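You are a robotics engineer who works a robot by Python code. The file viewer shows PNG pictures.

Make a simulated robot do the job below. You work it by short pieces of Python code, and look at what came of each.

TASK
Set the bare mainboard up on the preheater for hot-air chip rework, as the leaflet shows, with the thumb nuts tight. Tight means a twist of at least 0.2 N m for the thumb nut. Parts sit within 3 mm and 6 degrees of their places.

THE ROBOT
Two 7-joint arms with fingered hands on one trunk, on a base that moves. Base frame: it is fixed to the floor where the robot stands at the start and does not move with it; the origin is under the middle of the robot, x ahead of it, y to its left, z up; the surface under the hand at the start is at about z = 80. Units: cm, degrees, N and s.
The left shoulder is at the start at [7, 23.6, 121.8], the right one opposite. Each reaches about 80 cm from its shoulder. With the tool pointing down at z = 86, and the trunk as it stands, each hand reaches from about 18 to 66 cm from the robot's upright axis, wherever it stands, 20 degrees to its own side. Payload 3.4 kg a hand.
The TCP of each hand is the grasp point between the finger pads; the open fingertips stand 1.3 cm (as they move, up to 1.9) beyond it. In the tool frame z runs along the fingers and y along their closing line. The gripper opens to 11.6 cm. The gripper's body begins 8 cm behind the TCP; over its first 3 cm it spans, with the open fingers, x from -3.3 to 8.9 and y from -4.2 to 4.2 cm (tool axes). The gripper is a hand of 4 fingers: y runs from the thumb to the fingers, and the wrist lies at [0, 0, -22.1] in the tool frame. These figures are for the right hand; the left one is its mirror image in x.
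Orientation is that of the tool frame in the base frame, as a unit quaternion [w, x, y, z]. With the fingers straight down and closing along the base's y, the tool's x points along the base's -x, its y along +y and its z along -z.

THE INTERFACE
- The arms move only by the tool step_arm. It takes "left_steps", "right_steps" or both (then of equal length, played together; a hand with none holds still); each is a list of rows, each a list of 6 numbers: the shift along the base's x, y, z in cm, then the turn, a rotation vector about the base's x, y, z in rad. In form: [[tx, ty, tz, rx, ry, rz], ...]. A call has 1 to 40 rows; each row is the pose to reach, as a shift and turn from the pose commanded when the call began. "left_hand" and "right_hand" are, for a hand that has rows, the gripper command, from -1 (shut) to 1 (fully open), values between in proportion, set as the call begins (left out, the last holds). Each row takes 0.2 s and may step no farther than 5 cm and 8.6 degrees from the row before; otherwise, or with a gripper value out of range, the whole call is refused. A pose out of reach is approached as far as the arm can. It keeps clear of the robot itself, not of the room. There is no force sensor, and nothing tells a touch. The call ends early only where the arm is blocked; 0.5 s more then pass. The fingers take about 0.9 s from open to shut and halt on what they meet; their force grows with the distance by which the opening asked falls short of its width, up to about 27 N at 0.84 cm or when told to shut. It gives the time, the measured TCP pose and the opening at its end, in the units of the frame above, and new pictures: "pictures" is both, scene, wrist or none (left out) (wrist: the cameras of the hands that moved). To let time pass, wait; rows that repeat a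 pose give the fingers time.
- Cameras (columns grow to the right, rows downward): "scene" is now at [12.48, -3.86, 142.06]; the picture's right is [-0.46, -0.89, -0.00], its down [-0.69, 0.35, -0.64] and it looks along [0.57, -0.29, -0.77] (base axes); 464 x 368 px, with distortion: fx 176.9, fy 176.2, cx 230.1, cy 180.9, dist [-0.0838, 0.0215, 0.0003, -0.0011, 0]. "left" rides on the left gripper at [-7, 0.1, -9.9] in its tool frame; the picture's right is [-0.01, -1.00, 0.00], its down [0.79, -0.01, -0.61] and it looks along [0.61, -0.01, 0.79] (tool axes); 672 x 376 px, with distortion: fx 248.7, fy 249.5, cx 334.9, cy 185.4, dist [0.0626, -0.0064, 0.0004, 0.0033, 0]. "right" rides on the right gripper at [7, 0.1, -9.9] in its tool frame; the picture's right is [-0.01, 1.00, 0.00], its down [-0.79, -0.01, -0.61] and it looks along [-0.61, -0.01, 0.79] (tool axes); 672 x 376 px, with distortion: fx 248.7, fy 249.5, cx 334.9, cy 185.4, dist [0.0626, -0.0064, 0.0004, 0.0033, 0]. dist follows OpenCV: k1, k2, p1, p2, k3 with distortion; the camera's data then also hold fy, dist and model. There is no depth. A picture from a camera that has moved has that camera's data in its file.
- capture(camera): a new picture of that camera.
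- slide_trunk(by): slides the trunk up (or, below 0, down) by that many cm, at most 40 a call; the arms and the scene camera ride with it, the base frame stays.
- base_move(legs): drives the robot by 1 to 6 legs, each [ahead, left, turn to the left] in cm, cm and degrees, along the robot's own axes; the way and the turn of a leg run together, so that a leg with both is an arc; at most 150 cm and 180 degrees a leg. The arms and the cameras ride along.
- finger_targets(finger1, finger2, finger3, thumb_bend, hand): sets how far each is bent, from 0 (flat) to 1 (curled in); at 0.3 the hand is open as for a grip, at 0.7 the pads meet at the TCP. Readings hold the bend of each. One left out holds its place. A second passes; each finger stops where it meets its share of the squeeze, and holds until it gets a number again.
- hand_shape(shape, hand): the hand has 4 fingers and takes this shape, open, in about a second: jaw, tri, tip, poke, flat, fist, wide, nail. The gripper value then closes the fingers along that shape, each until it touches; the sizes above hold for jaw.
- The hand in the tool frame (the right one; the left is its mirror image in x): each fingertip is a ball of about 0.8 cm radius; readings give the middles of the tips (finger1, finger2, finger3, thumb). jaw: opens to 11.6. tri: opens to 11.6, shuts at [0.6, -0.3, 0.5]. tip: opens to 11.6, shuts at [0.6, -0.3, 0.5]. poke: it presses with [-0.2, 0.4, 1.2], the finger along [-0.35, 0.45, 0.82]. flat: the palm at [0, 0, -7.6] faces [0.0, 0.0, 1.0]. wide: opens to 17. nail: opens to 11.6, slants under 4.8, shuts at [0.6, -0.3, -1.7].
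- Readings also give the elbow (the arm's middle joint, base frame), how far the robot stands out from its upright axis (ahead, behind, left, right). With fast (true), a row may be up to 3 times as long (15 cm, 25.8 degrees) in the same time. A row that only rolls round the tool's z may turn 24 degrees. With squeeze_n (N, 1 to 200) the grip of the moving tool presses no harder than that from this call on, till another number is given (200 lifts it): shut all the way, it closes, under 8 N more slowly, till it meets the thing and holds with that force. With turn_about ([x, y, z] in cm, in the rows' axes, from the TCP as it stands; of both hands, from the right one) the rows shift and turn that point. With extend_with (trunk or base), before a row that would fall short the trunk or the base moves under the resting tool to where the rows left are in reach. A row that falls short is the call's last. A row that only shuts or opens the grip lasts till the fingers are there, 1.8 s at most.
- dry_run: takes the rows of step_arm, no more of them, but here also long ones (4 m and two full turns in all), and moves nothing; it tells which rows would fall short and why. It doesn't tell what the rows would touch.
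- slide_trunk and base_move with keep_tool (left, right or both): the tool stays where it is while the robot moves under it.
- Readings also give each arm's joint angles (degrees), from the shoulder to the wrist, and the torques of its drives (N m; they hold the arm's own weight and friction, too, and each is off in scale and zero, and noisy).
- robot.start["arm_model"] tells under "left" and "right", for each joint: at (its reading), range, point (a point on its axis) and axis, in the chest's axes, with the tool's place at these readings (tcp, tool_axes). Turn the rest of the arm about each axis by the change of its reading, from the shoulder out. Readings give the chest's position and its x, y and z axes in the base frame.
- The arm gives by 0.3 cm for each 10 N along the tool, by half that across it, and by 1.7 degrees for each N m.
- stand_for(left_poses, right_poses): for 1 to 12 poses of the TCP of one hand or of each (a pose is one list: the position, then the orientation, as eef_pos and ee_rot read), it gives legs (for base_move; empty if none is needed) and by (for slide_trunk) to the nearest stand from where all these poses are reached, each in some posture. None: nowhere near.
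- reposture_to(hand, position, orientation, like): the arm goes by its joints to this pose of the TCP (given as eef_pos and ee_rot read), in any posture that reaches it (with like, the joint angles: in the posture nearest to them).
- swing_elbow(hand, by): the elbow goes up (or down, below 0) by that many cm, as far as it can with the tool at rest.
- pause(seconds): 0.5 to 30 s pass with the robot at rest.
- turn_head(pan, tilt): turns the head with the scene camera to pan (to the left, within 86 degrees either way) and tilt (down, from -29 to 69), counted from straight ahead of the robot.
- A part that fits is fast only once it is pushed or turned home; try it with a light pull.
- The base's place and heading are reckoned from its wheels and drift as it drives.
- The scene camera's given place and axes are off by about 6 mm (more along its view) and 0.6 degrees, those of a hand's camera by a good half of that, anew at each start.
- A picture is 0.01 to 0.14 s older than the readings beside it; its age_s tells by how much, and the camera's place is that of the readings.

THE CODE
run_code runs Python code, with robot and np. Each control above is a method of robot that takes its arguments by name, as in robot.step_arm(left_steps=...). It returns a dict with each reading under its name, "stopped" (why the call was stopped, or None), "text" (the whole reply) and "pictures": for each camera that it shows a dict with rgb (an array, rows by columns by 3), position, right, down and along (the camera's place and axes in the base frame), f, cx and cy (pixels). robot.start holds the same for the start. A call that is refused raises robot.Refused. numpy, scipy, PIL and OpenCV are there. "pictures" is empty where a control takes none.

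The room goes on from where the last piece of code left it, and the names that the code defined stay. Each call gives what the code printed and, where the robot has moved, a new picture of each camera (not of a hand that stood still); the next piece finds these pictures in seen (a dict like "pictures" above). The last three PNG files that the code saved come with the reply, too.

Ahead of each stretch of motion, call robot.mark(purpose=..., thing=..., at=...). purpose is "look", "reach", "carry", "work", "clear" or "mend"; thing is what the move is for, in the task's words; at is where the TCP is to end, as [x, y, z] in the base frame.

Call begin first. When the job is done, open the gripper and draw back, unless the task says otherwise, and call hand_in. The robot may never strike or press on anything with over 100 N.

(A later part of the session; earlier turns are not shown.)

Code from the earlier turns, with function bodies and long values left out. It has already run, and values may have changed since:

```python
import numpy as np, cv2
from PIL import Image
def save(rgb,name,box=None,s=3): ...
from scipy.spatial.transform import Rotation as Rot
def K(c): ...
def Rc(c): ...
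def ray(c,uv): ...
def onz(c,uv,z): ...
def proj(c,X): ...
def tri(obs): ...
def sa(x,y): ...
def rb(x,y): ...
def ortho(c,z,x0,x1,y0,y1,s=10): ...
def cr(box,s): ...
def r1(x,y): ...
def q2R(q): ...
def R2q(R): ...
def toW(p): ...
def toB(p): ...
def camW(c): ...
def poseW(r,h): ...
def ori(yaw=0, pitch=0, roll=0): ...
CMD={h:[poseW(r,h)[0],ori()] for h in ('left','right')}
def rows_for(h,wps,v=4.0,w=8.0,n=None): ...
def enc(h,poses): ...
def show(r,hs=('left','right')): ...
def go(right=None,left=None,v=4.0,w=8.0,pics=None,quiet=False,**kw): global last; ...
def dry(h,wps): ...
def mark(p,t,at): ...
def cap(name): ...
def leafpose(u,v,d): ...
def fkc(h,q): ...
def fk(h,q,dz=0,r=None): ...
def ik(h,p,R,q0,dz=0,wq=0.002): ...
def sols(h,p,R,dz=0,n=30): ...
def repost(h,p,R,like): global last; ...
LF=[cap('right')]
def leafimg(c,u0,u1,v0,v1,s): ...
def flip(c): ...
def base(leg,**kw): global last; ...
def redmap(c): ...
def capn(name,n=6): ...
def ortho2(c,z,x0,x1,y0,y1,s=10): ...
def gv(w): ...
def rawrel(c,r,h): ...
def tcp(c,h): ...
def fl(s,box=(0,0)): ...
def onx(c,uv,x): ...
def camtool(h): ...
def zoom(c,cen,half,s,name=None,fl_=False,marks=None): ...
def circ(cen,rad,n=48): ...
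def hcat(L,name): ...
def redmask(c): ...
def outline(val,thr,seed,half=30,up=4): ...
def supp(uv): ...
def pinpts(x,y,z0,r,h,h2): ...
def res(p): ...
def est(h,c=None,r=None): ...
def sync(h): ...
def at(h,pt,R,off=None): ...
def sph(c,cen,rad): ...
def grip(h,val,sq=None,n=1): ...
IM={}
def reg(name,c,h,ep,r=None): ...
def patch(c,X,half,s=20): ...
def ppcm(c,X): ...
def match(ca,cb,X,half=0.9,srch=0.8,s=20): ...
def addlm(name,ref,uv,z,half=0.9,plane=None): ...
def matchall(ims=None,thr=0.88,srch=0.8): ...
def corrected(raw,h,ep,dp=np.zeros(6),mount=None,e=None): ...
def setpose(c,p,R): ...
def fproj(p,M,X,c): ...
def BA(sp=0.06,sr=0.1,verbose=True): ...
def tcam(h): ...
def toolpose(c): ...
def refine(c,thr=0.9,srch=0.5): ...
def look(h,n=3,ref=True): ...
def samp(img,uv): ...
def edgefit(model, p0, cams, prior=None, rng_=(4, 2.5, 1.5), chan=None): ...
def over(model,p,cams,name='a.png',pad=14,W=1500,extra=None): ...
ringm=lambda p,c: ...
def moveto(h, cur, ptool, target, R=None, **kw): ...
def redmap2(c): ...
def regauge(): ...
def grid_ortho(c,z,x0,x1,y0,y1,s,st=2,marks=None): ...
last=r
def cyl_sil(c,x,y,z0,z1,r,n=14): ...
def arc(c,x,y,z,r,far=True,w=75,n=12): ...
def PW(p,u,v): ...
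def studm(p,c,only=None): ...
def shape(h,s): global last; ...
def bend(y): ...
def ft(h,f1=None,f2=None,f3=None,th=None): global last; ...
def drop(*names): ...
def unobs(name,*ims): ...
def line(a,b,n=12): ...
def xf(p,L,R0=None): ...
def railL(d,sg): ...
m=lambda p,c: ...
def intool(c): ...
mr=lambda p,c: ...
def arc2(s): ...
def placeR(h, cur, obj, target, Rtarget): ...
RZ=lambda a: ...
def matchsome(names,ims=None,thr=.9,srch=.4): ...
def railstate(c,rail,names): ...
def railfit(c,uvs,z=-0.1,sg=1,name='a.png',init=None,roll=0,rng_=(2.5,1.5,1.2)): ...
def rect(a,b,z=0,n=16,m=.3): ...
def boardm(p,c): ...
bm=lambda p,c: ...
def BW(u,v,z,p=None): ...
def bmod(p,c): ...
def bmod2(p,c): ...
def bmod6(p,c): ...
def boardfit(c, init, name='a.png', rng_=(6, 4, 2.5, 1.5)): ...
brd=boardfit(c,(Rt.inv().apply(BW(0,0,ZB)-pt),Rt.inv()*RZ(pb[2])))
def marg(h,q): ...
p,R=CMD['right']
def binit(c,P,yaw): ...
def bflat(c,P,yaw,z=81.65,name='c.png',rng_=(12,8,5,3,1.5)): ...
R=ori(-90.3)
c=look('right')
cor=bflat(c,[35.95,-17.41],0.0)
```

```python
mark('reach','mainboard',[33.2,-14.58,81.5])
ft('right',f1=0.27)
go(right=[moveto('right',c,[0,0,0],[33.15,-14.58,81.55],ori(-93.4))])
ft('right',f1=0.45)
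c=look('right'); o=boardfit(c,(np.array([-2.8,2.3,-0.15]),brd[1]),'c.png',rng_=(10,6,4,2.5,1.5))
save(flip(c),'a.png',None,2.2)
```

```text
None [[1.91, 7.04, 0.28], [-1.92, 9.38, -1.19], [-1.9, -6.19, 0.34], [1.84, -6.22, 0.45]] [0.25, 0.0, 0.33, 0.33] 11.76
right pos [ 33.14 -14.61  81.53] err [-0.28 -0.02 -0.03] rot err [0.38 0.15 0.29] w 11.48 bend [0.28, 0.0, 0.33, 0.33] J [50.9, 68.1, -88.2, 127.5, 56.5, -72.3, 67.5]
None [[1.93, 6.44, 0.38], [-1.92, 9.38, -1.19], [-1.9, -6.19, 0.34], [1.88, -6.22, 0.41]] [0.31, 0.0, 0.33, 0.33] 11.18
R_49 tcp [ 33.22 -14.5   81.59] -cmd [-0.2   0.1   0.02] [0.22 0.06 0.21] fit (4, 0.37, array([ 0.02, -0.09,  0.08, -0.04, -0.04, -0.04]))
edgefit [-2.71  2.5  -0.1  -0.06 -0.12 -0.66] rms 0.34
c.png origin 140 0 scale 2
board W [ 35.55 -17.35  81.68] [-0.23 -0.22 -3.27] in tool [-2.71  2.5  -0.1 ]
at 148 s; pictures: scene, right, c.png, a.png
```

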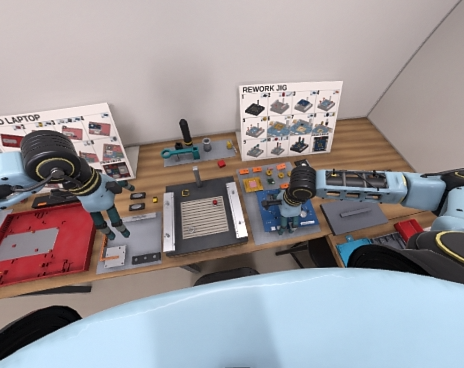

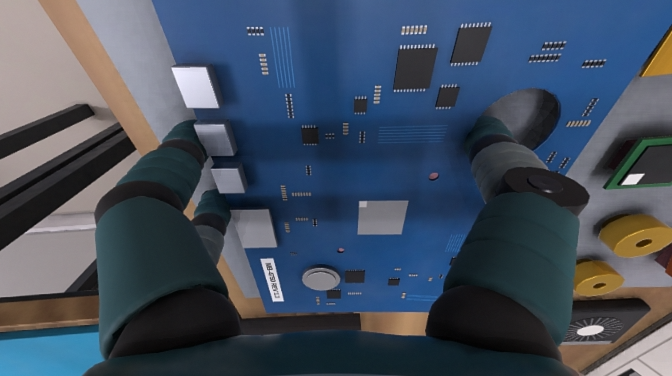

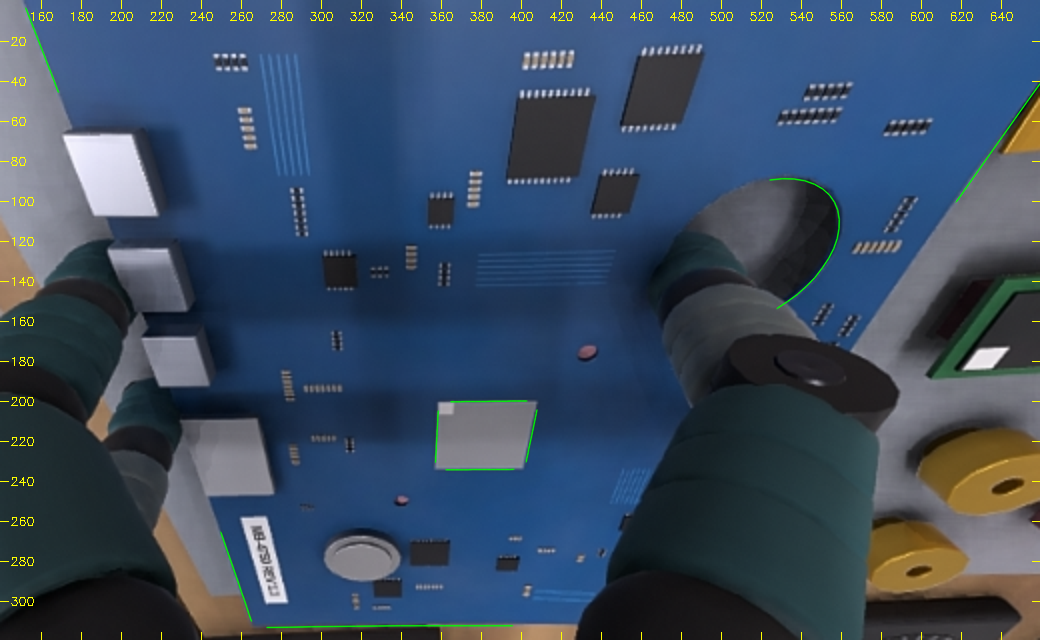

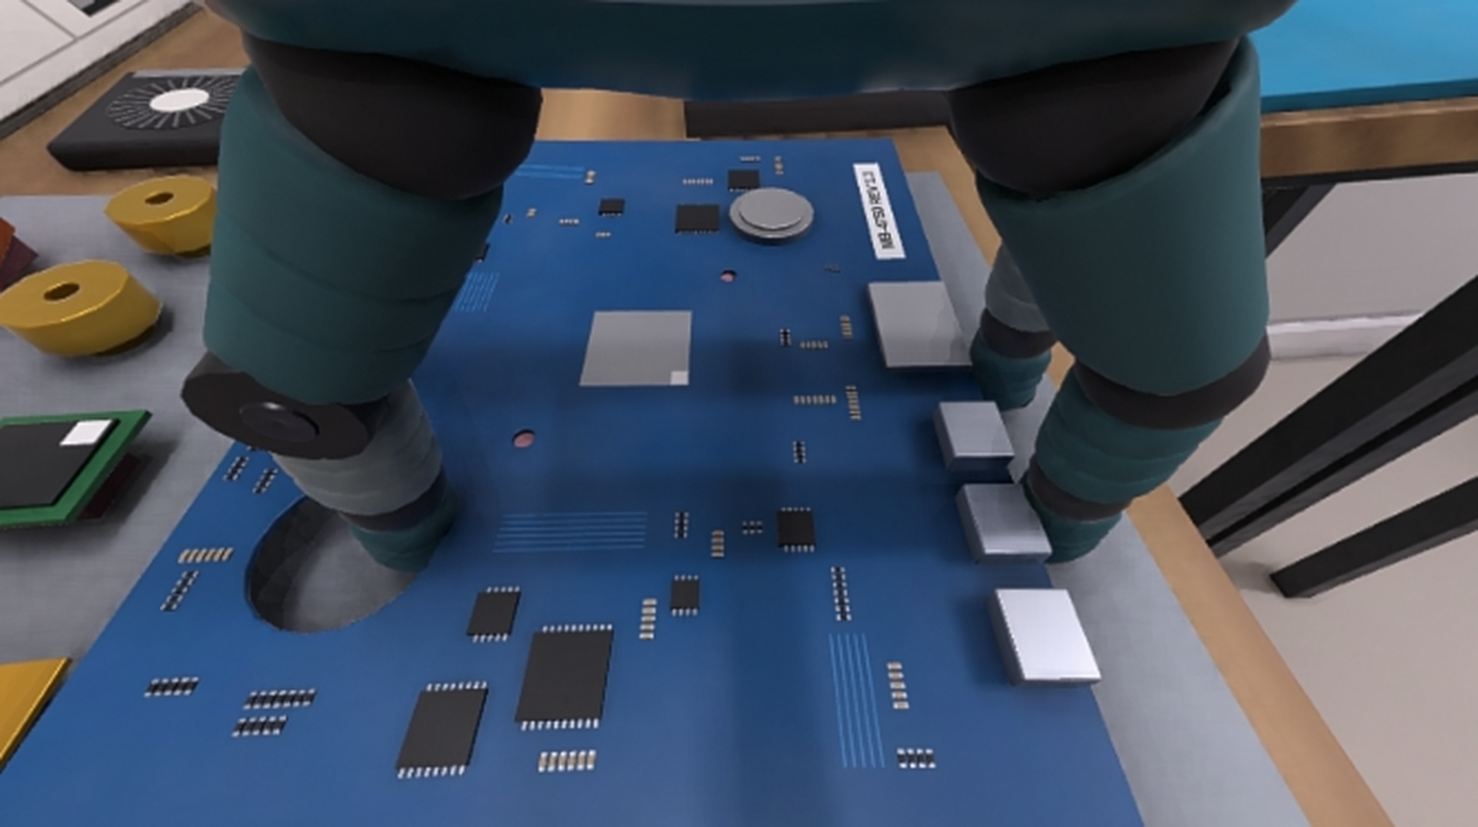

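```python
ft('right',f1=0.55)
print(last['text'])
```

```text
None [[1.89, 6.52, 0.37], [-1.92, 9.38, -1.19], [-1.9, -6.12, 0.29], [1.93, -5.96, 0.52]] [0.31, 0.0, 0.33, 0.34] 11.05
clock: 149.3
left_eef_pos: [61.37, 15.69, 98.6]
left_ee_rot: [-0.001, -0.648, 0.762, -0.001]
left_gripper_width: 11.58
left_shape: jaw
left_bend: [0.3, 0.3, 0.3, 0.23]
left_fingertips: [[-1.95, 6.63, 0.56], [1.86, 6.56, 0.43], [1.89, -6.57, 0.44], [-1.95, -6.63, 0.51]]
left_joint angles: [75.7, 74.8, -78.4, 135.3, -94.3, 90.9, 60.2]
left_joint torques: [6.78, 1.04, 4.62, 1.3, -0.02, 0.04, 0.25]
left_elbow: [47.66, 43.19, 120.78]
right_eef_pos: [50.74, -30.82, 81.5]
right_ee_rot: [-0.002, 0.779, 0.627, 0.0]
right_gripper_width: 11.05
right_shape: fingers
right_bend: [0.31, 0.0, 0.33, 0.34]
right_fingertips: [[1.89, 6.52, 0.37], [-1.92, 9.38, -1.19], [-1.9, -6.12, 0.29], [1.93, -5.96, 0.52]]
right_joint angles: [50.9, 68.0, -88.2, 127.4, 56.6, -72.3, 67.4]
right_joint torques: [6.93, 2.77, 4.41, 2.85, -0.2, 0.13, 0.05]
right_elbow: [32.69, -52.7, 114.46]
trunk travel left (down, up): [-73.1, 20.9]
robot x, y, heading: [23.32, -3.01, -9.2]
stands out: [42.2, 26.3, 55.7, 54.2]
chest position: [23.59, -2.88, 122.52]
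chest axes: [[0.987, -0.1608, -0.0018], [0.1608, 0.987, -0.0001], [0.0018, -0.0002, 1.0]]
head pan, tilt: [-10.0, 58.0]
at 149 s; pictures: scene
```

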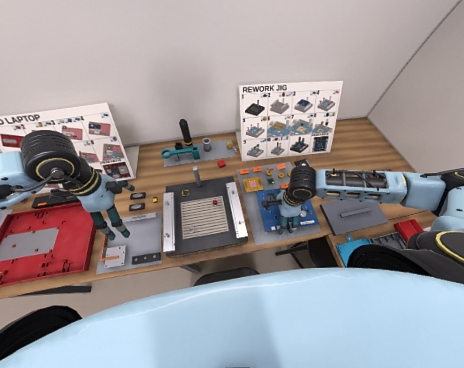

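```python
mark('carry','mainboard',[33.2,-8.4,82.0])
c=look('right'); o=boardfit(c,o,'c.png')
p1,R1=placeR('right',c,o,[35.65,-11.3,82.15],Rot.identity())
p,R=CMD['right']
R1=RZ(3.2)*R if callable(RZ) else R1
go(right=[(p+[0,0.3,0.45],R,0.5),(p1,R1,1.5)])
c=look('right'); o2=boardfit(c,o,'c.png',rng_=(10,6,4,2.5,1.5))
print(last['right_fingertips'])
```

```text
R_50 tcp [ 33.23 -14.5   81.57] -cmd [-0.19  0.09  0.  ] [0.22 0.16 0.2 ] fit (4, 0.38, array([ 0.02, -0.09,  0.08, -0.03, -0.04, -0.04]))
edgefit [-2.71  2.58 -0.12 -0.28 -0.03 -0.05] rms 0.34
c.png origin 140 0 scale 2
board W [ 35.65 -17.35  81.68] [-0.27 -0.39 -3.23] in tool [-2.71  2.58 -0.12]
right pos [33.03 -8.69 82.01] err [-0.23 -0.   -0.05] rot err [0.04 0.3  0.34] w 11.13 bend [0.31, 0.0, 0.34, 0.33] J [51.2, 56.6, -87.8, 126.7, 54.6, -79.3, 73.1]
R_51 tcp [33.15 -8.68 82.08] -cmd [-0.11 -0.    0.02] [0.02 0.47 0.21] fit (1, 0.48, array([-0.07, -0.07, -0.02, -0.02,  0.05, -0.1 ]))
edgefit [-2.71  2.59  0.09  0.08  2.18 -0.58] rms 0.32
c.png origin 140 0 scale 2
board W [ 35.73 -11.4   81.98] [ 1.72 -0.03  0.54] in tool [-2.71  2.59  0.09]
[[1.89, 6.52, 0.37], [-1.92, 9.38, -1.19], [-1.9, -6.12, 0.29], [2.0, -6.16, 0.5]]
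at 151 s; pictures: scene, right, c.png
```

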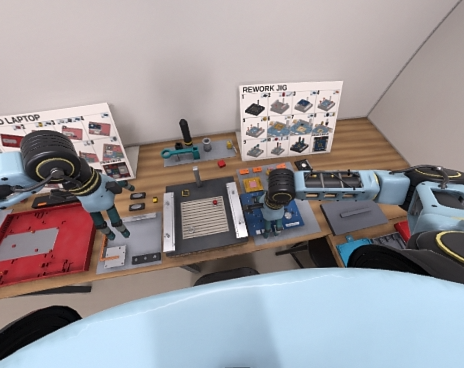

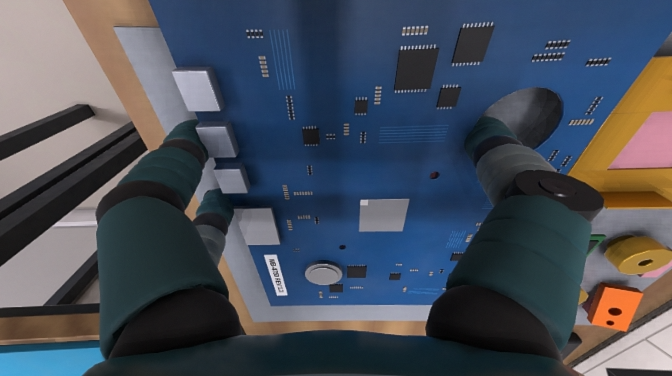

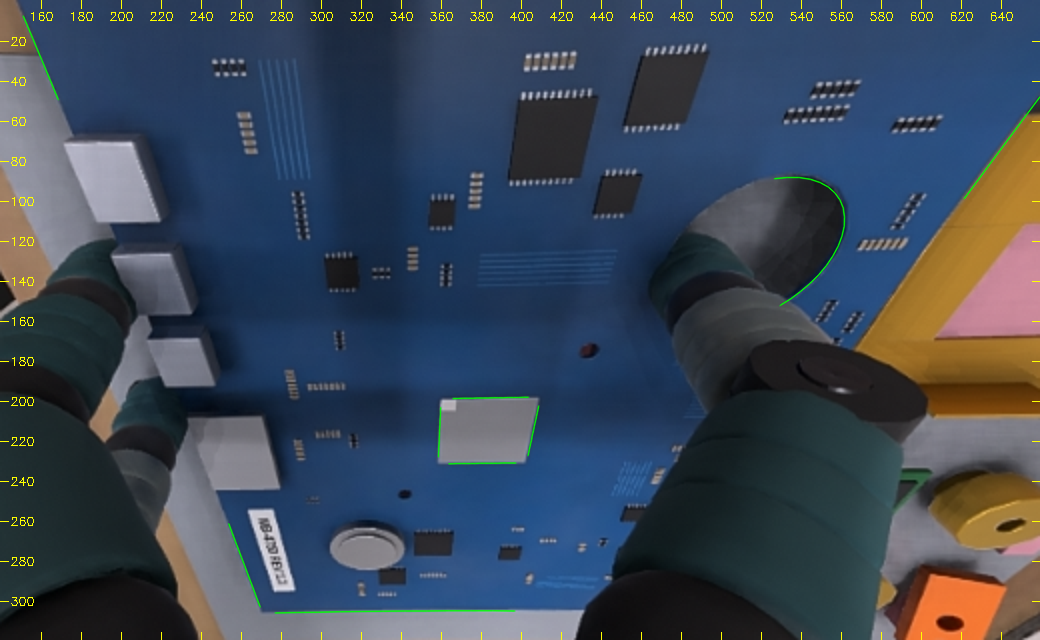

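```python
ft('right',f3=0.42)
c=look('right'); o3=boardfit(c,o2,'b.png',rng_=(10,6,4,2.5,1.5))
```

```text
None [[1.85, 6.58, 0.16], [-1.92, 9.38, -1.19], [-1.9, -5.76, 0.36], [1.85, -6.17, 0.46]] [0.31, 0.0, 0.36, 0.33] 11.2
R_52 tcp [33.09 -8.77 82.08] -cmd [-0.17 -0.09  0.02] [-0.15 -0.05  0.27] fit (1, 0.18, array([-0.01, -0.03,  0.02, -0.02, -0.01, -0.03]))
edgefit [-2.32  2.85  0.18  0.45 -0.84 -2.08] rms 0.47
b.png origin 140 0 scale 2
board W [ 35.94 -11.1   81.92] [ 0.71 -0.06  2.69] in tool [-2.32  2.85  0.18]
at 152 s; pictures: scene, b.png
```

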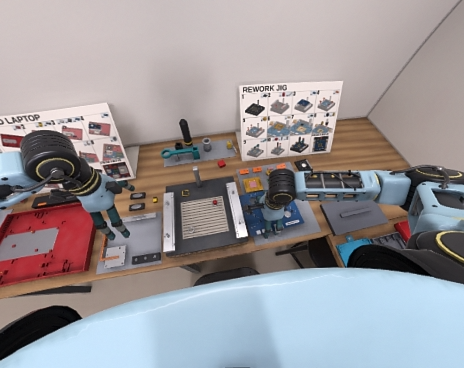

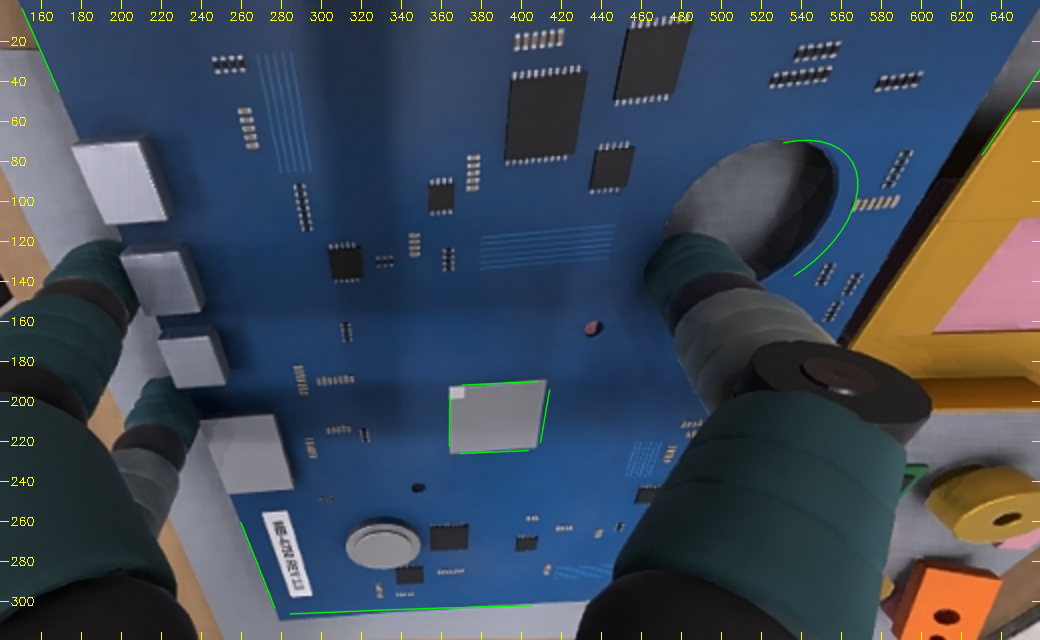

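```python
mark('mend','mainboard',[30.5,-8.7,81.6])
ft('right',f1=0.28,f3=0.325)
p,R=CMD['right']
go(right=[(p+[0,0,-0.48],R)])
c=look('right'); pbd=bflat(c,[35.8,-11.2],2.0)
print(last['right_fingertips'])
```

```text
None [[1.84, 6.79, 0.43], [-1.92, 9.38, -1.19], [-1.85, -6.32, 0.36], [1.85, -6.17, 0.46]] [0.28, 0.0, 0.32, 0.33] 11.52
right pos [33.06 -8.7  81.56] err [-0.2  -0.02 -0.02] rot err [-0.18 -0.12  0.25] w 11.55 bend [0.27, 0.0, 0.32, 0.33] J [50.7, 56.4, -88.2, 126.4, 53.3, -78.7, 73.4]
R_53 tcp [33.11 -8.65 81.6 ] -cmd [-0.15  0.03  0.02] [-0.08 -0.07  0.17] fit (1, 0.28, array([-0.  , -0.03,  0.04, -0.04, -0.04, -0.03]))
edgefit [ 36.01 -11.27   2.56] rms 0.33
c.png origin 140 0 scale 2
[[1.9, 6.91, 0.43], [-1.92, 9.38, -1.19], [-1.85, -6.32, 0.36], [1.85, -6.17, 0.46]]
at 154 s; pictures: scene, right, c.png
```

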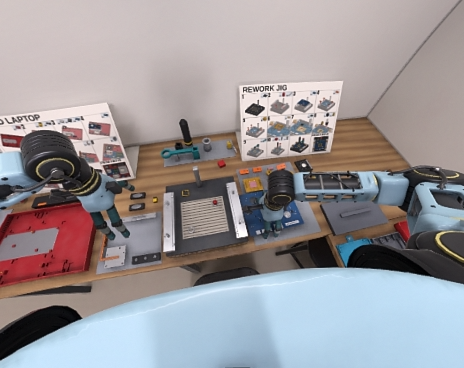

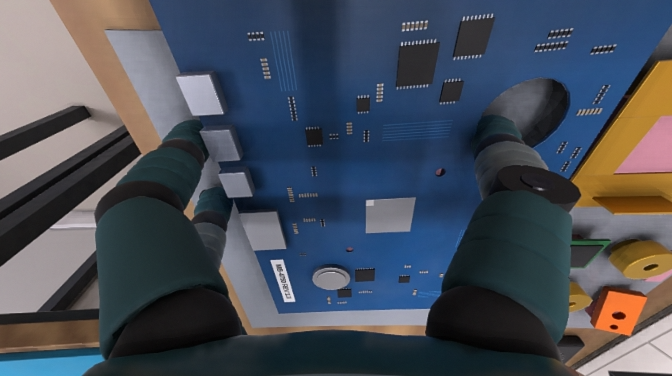

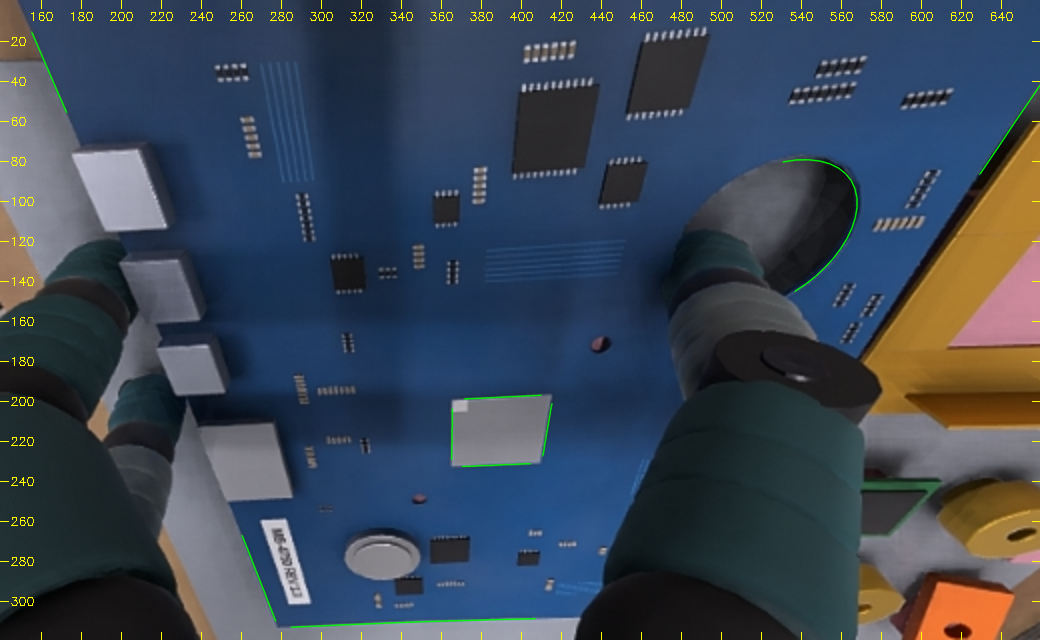

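```python
ft('right',f1=0.40)
c=look('right'); o=boardfit(c,binit(c,[35.8,-11.27,81.65],1.5),'b.png',rng_=(10,6,4,2.5,1.5))
p1,R1=placeR('right',c,(o[0],o[1]),[33.2,-11.4,81.68],Rot.identity())
yaw_b=(toolpose(c)[1]*o[1]).as_euler('xyz',degrees=True)[2]
p,R=CMD['right']; R1=RZ(-yaw_b+0.3)*R; p1[2]=p[2]+0.03
print(p1,yaw_b)
go(right=[(p1,R1)],v=0.9)
c=look('right'); pbd=bflat(c,[33.2,-11.4],0.3)
print(last['right_fingertips'])
```

```text
None [[1.89, 6.73, 0.29], [-1.92, 9.38, -1.19], [-1.85, -6.32, 0.36], [1.85, -6.17, 0.46]] [0.29, 0.0, 0.32, 0.32] 11.34
R_54 tcp [33.07 -8.65 81.6 ] -cmd [-0.19  0.04  0.02] [-0.08  0.    0.23] fit (1, 0.27, array([-0.  , -0.03,  0.04, -0.04, -0.03, -0.03]))
edgefit [-2.59  2.86 -0.05 -0.09 -0.07 -1.57] rms 0.32
b.png origin 140 0 scale 2
board W [ 35.93 -11.25  81.66] [-0.08 -0.08  3.07] in tool [-2.59  2.86 -0.05]
[30.68 -8.69 81.61] 3.0681306229846115
right pos [30.61 -8.69 81.75] err [-0.07 -0.    0.14] rot err [-0.02  0.05  0.1 ] w 11.34 bend [0.28, 0.0, 0.32, 0.32] J [48.3, 58.1, -88.9, 130.8, 50.2, -79.3, 79.2]
R_55 tcp [30.6 -8.6 81.6] -cmd [-0.08  0.09 -0.01] [-0.06  0.1   0.  ] fit (4, 0.23, array([-0.04, -0.04, -0.03,  0.04,  0.05, -0.06]))
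edgefit [ 33.44 -11.35   0.29] rms 0.3
c.png origin 140 0 scale 2
[[1.83, 6.79, 0.31], [-1.92, 9.38, -1.19], [-1.85, -6.32, 0.36], [1.96, -6.07, 0.46]]
at 156 s; pictures: scene, right, b.png, c.png
```

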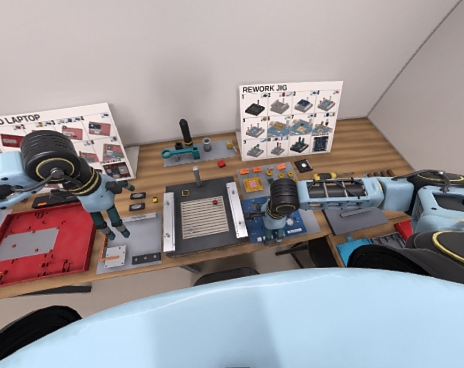

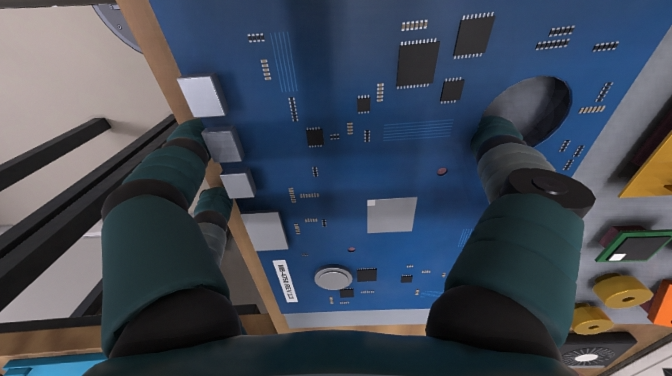

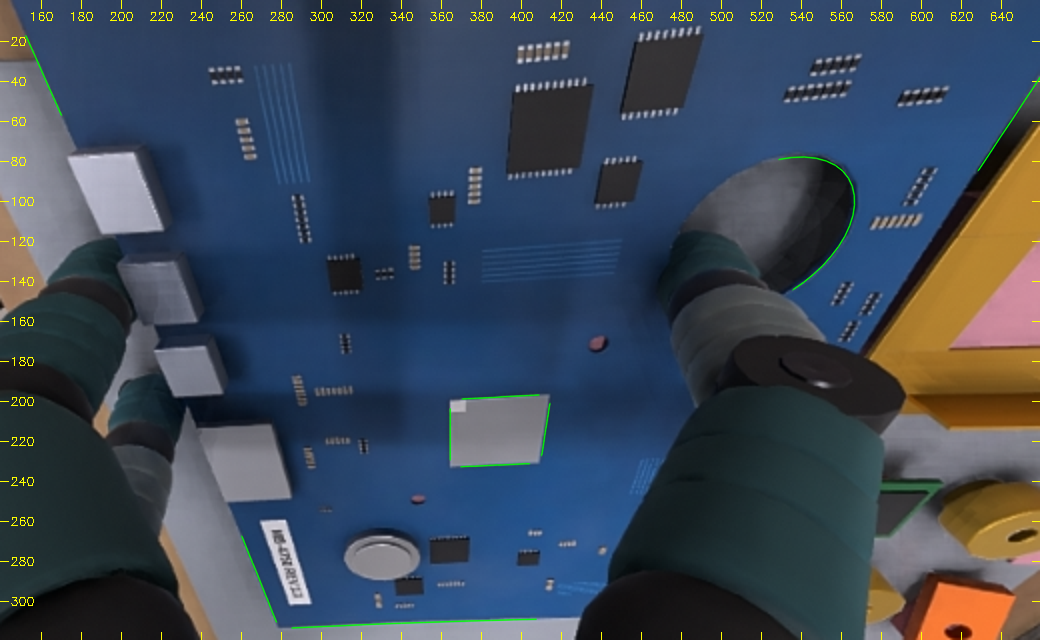

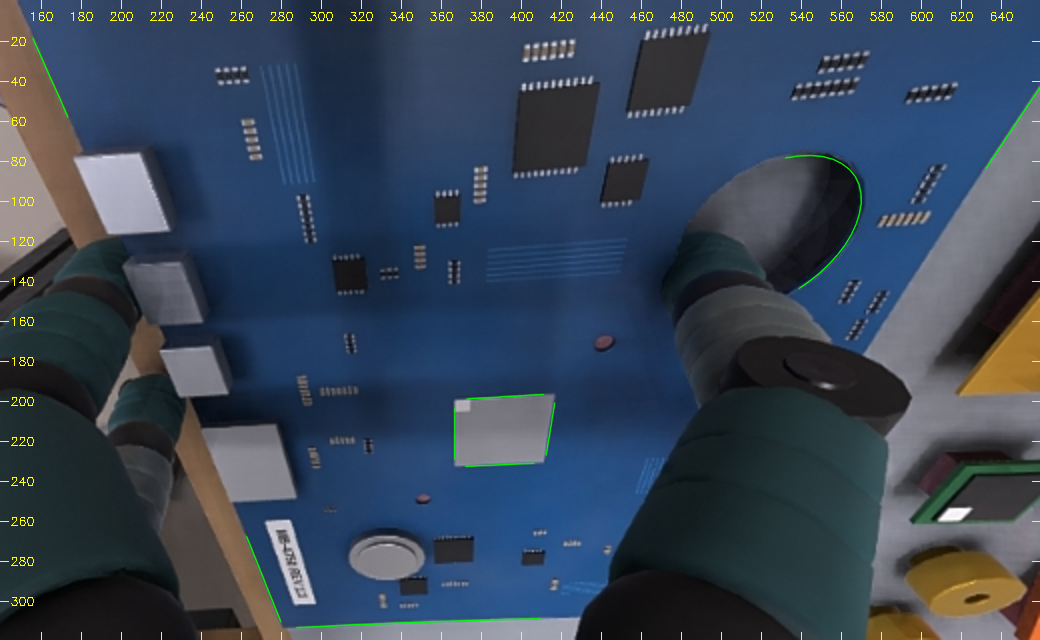

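```python
mark('clear','mainboard',[30.6,-8.6,85.0])
ft('right',f1=0.25,f3=0.28,th=0.28)
p,R=CMD['right']
go(right=[(p+[0,0,3.4],R)],v=1.7)
c=look('right'); pbd=bflat(c,[33.44,-11.35],0.3)
ft('right',f1=0.0,f3=0.65,th=0.65)
drop('n1')
mark('reach','mainboard',[24.6,-18.6,85.0])
base([-6,-10,0])
s=cap('scene'); Image.fromarray(grid_ortho(s,81.0,18,60,-36,30,14,2)).save('b.png')
```

```text
None [[1.91, 7.1, 0.17], [-1.92, 9.38, -1.19], [-1.88, -6.73, 0.34], [1.89, -6.61, 0.47]] [0.25, 0.0, 0.28, 0.3] 12.17
right pos [30.37 -8.64 85.  ] err [-0.31  0.05 -0.01] rot err [-0.02  0.05  0.01] w 12.13 bend [0.28, 0.0, 0.28, 0.3] J [50.8, 60.1, -85.8, 135.6, 54.8, -83.4, 79.9]
R_56 tcp [30.45 -8.6  85.09] -cmd [-0.23  0.09  0.08] [-0.03  0.1  -0.05] fit (1, 0.23, array([ 0.  , -0.03,  0.03, -0.03, -0.03, -0.02]))
edgefit [ 33.31 -11.33   0.29] rms 0.28
c.png origin 140 0 scale 2
None [[1.92, 9.24, -1.15], [-1.92, 9.38, -1.19], [-1.88, -2.27, 0.8], [1.87, -1.65, 0.47]] [0.01, 0.0, 0.6, 0.65] 9.36
None [23.32 -3.01 -9.2 ] [ 15.86 -11.53  -9.1 ] W [-4.34 -1.08  0.  ] 0.0
left pos [30.27 23.01 98.61] err [-0.17 -0.46 -0.39] rot err [-0.16 -0.01 -0.33] w 11.58 bend [0.3, 0.3, 0.3, 0.23] J [75.7, 74.7, -78.4, 135.3, -94.3, 90.9, 60.2]
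right pos [ 24.42 -18.69  84.98] err [-0.26 -0.46 -0.03] rot err [-0.03  0.21 -0.09] w 9.37 bend [0.01, 0.0, 0.65, 0.65] J [50.8, 60.1, -85.8, 135.6, 54.8, -83.4, 79.8]
at 162 s; pictures: scene, right, left, c.png, b.png
```

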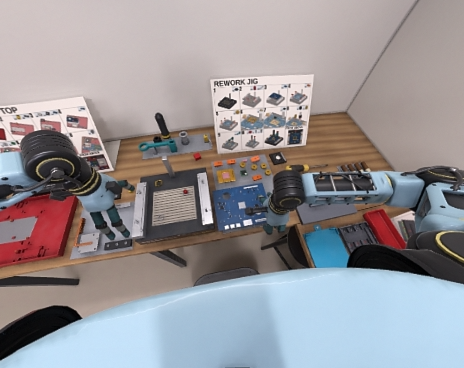

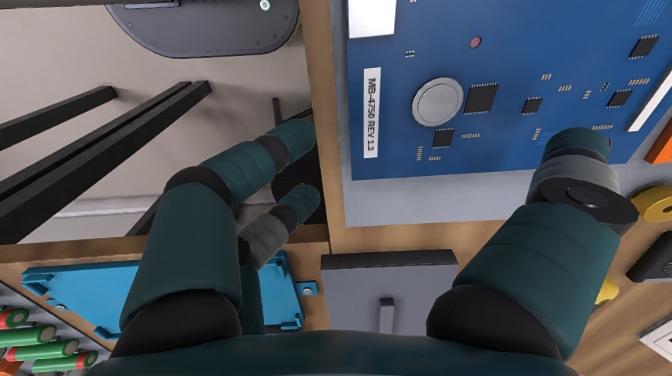

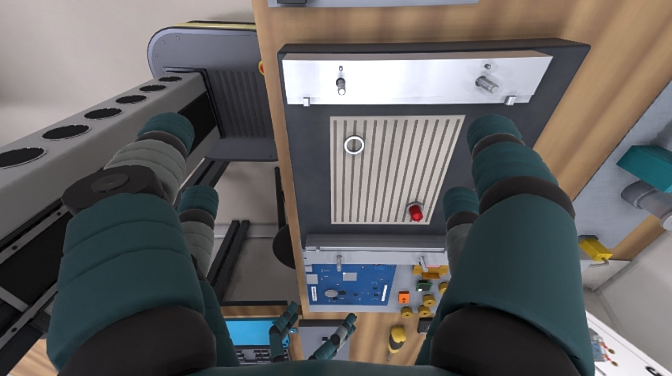

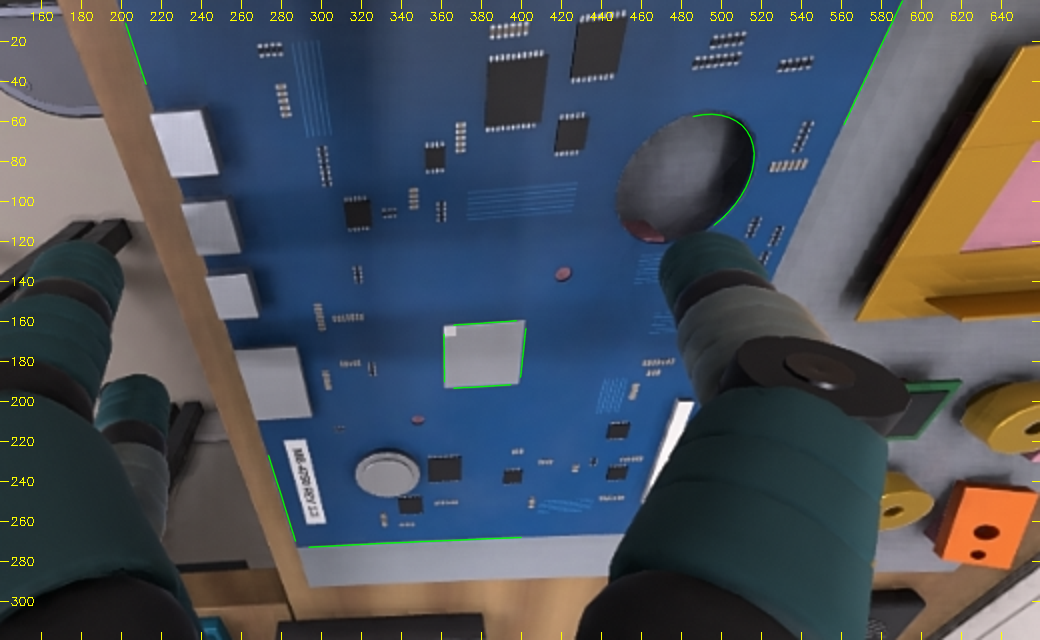

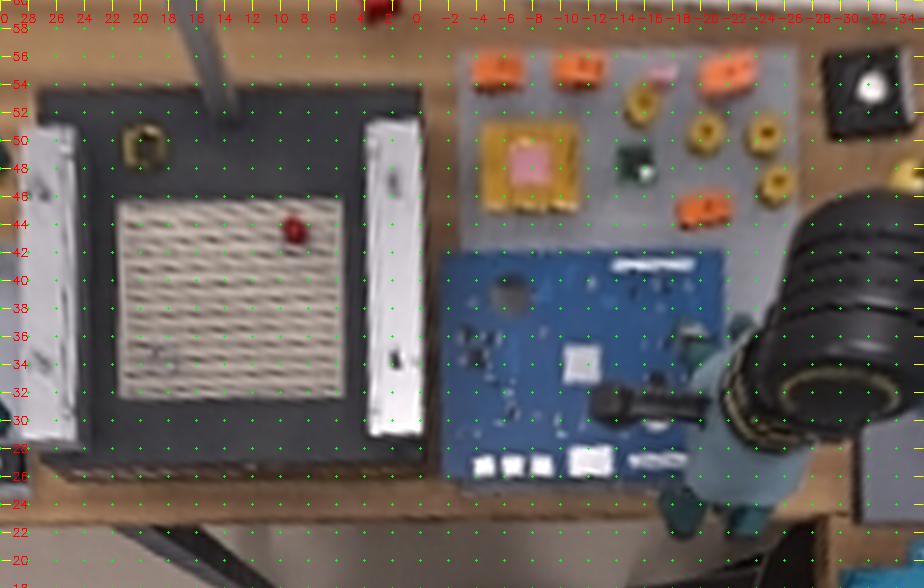

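```python
Image.fromarray(leafimg(LF[1],0,42,0,30,36)).save('a.png')
Image.fromarray(leafimg(LF[2],9,22,16,28,100)).save('b.png')
Image.fromarray(leafimg(LF[1],9,22,16,28,100)).save('c.png')
```

```text
at 162 s; pictures: a.png, b.png, c.png
```

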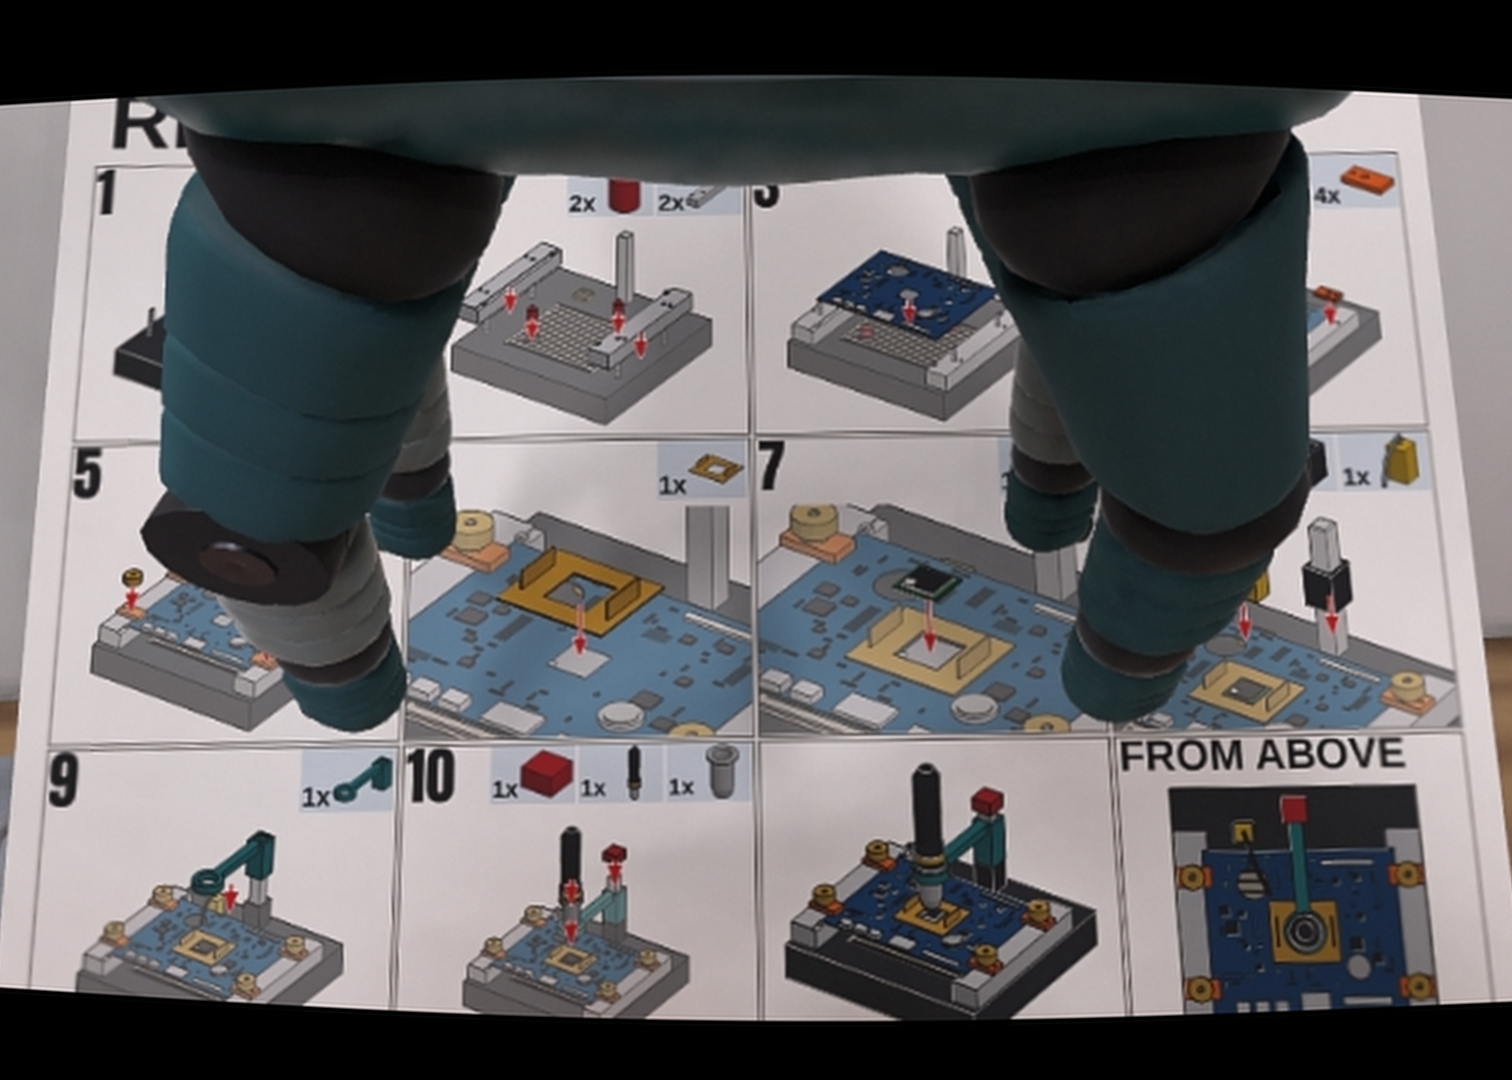

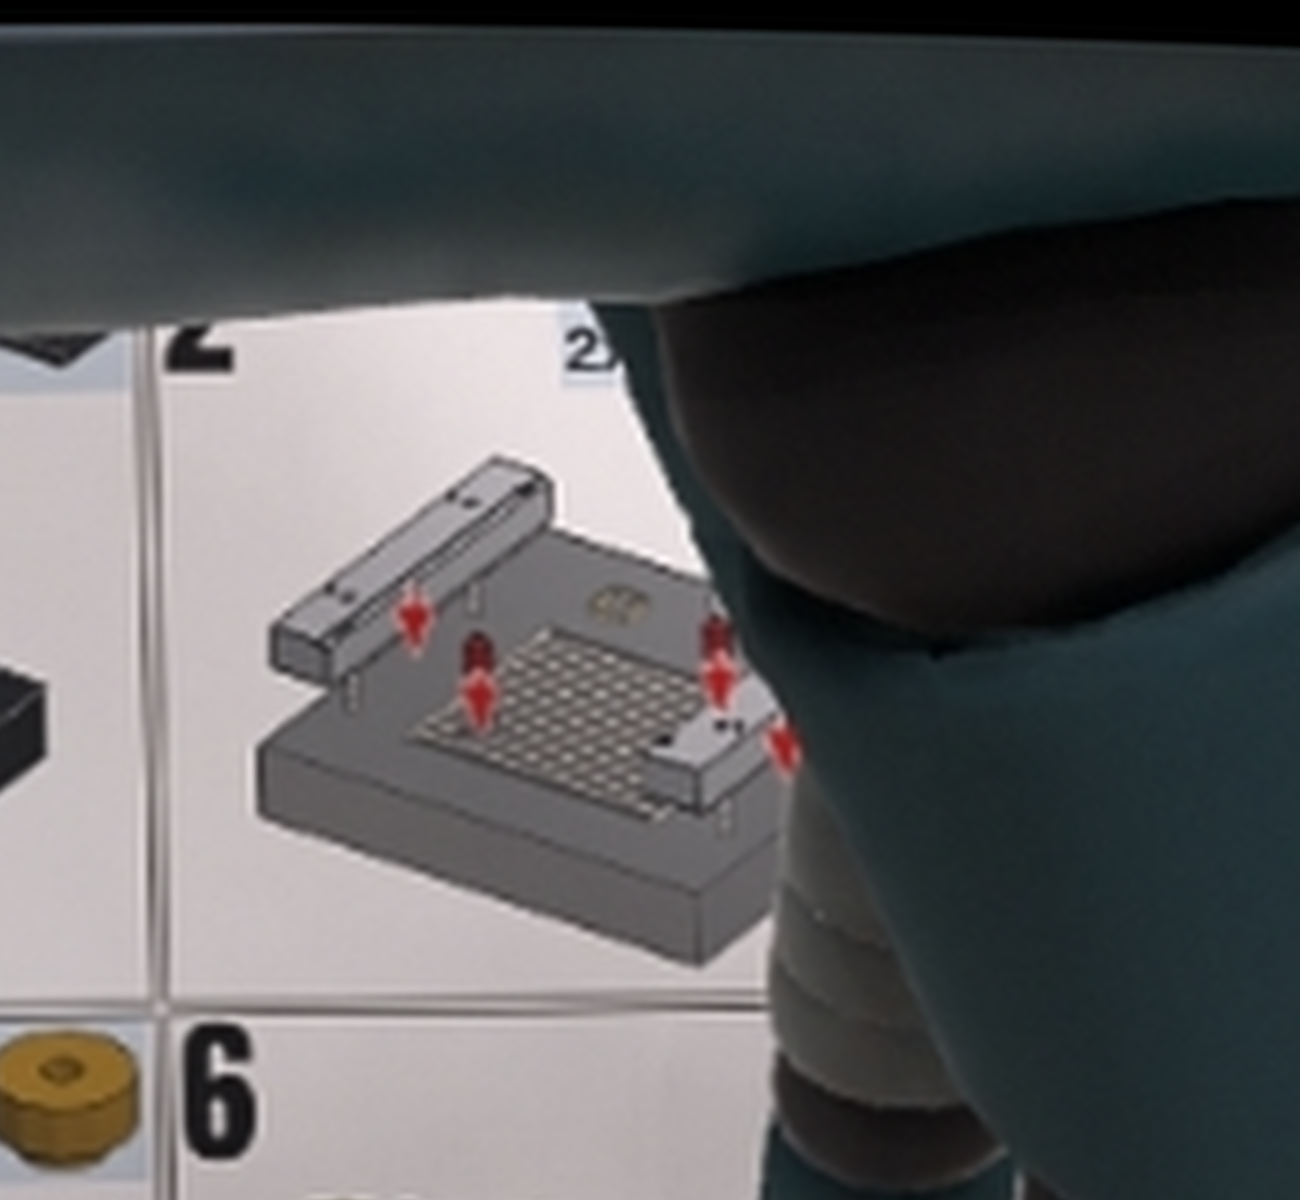

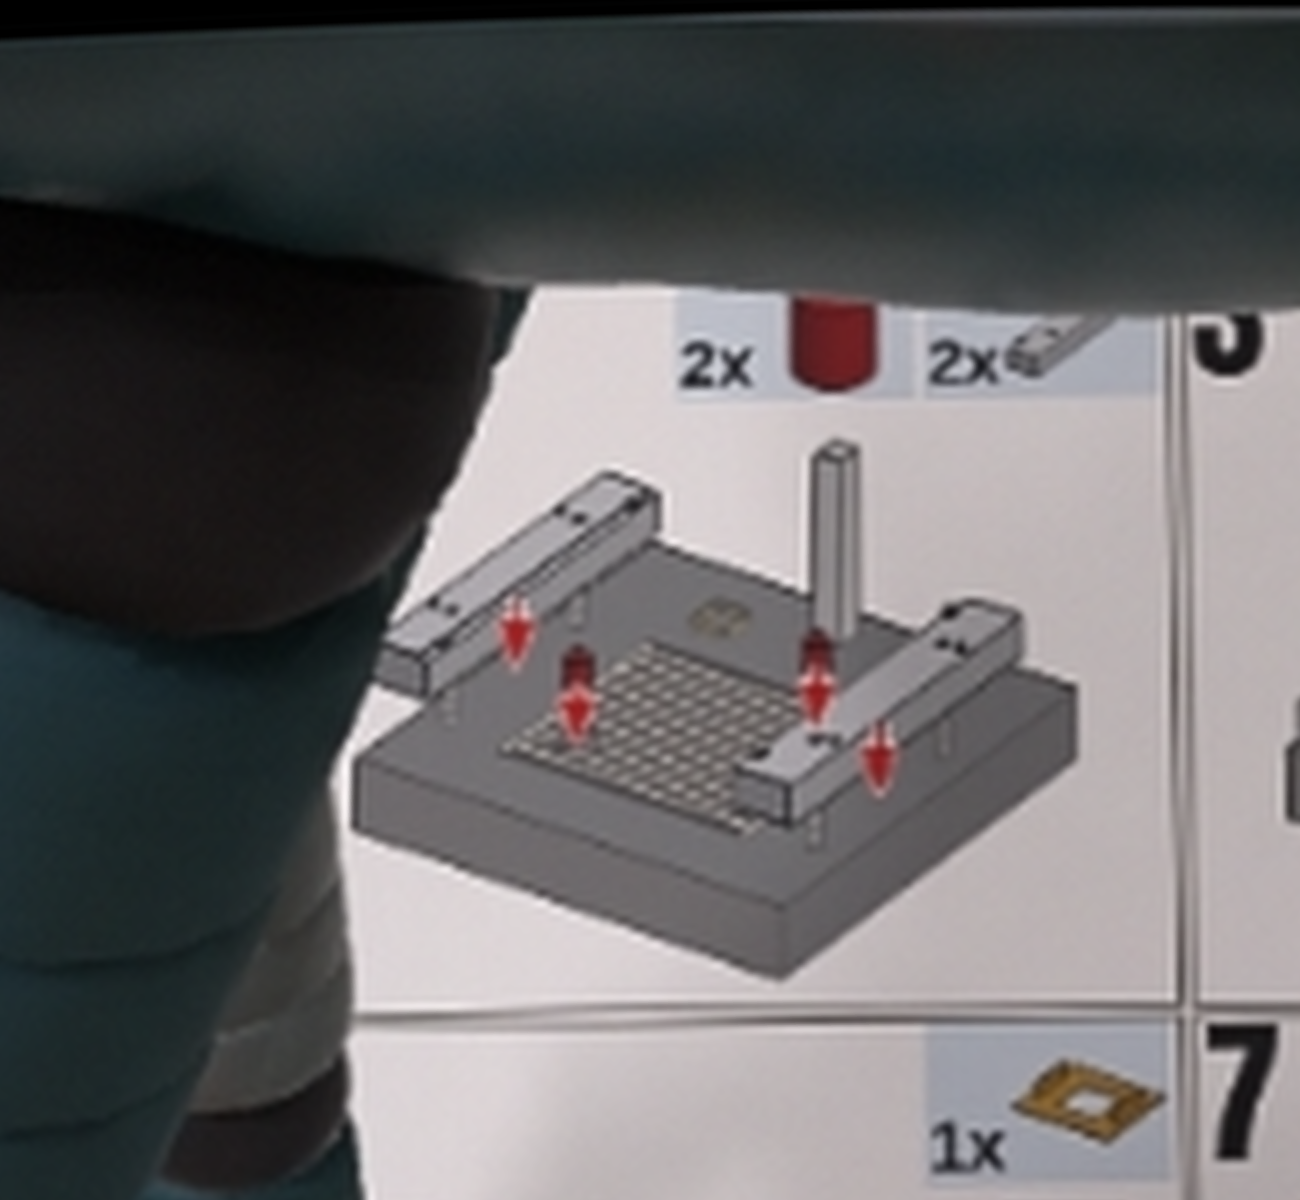

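```python
P0=robot.start['pictures']
save(P0['scene']['rgb'],'a.png',None,3.3)
save(IM['R0']['rgb'],'b.png',None,2.2)
save(IM['R1']['rgb'][::-1,::-1],'c.png',None,2.2)
print(IM['R0']['position'],IM['R1']['position'])
```

```text
[ 10.63 -20.07 118.1 ] [ 27.81 -32.94 118.16]
at 162 s; pictures: a.png, b.png, c.png
```

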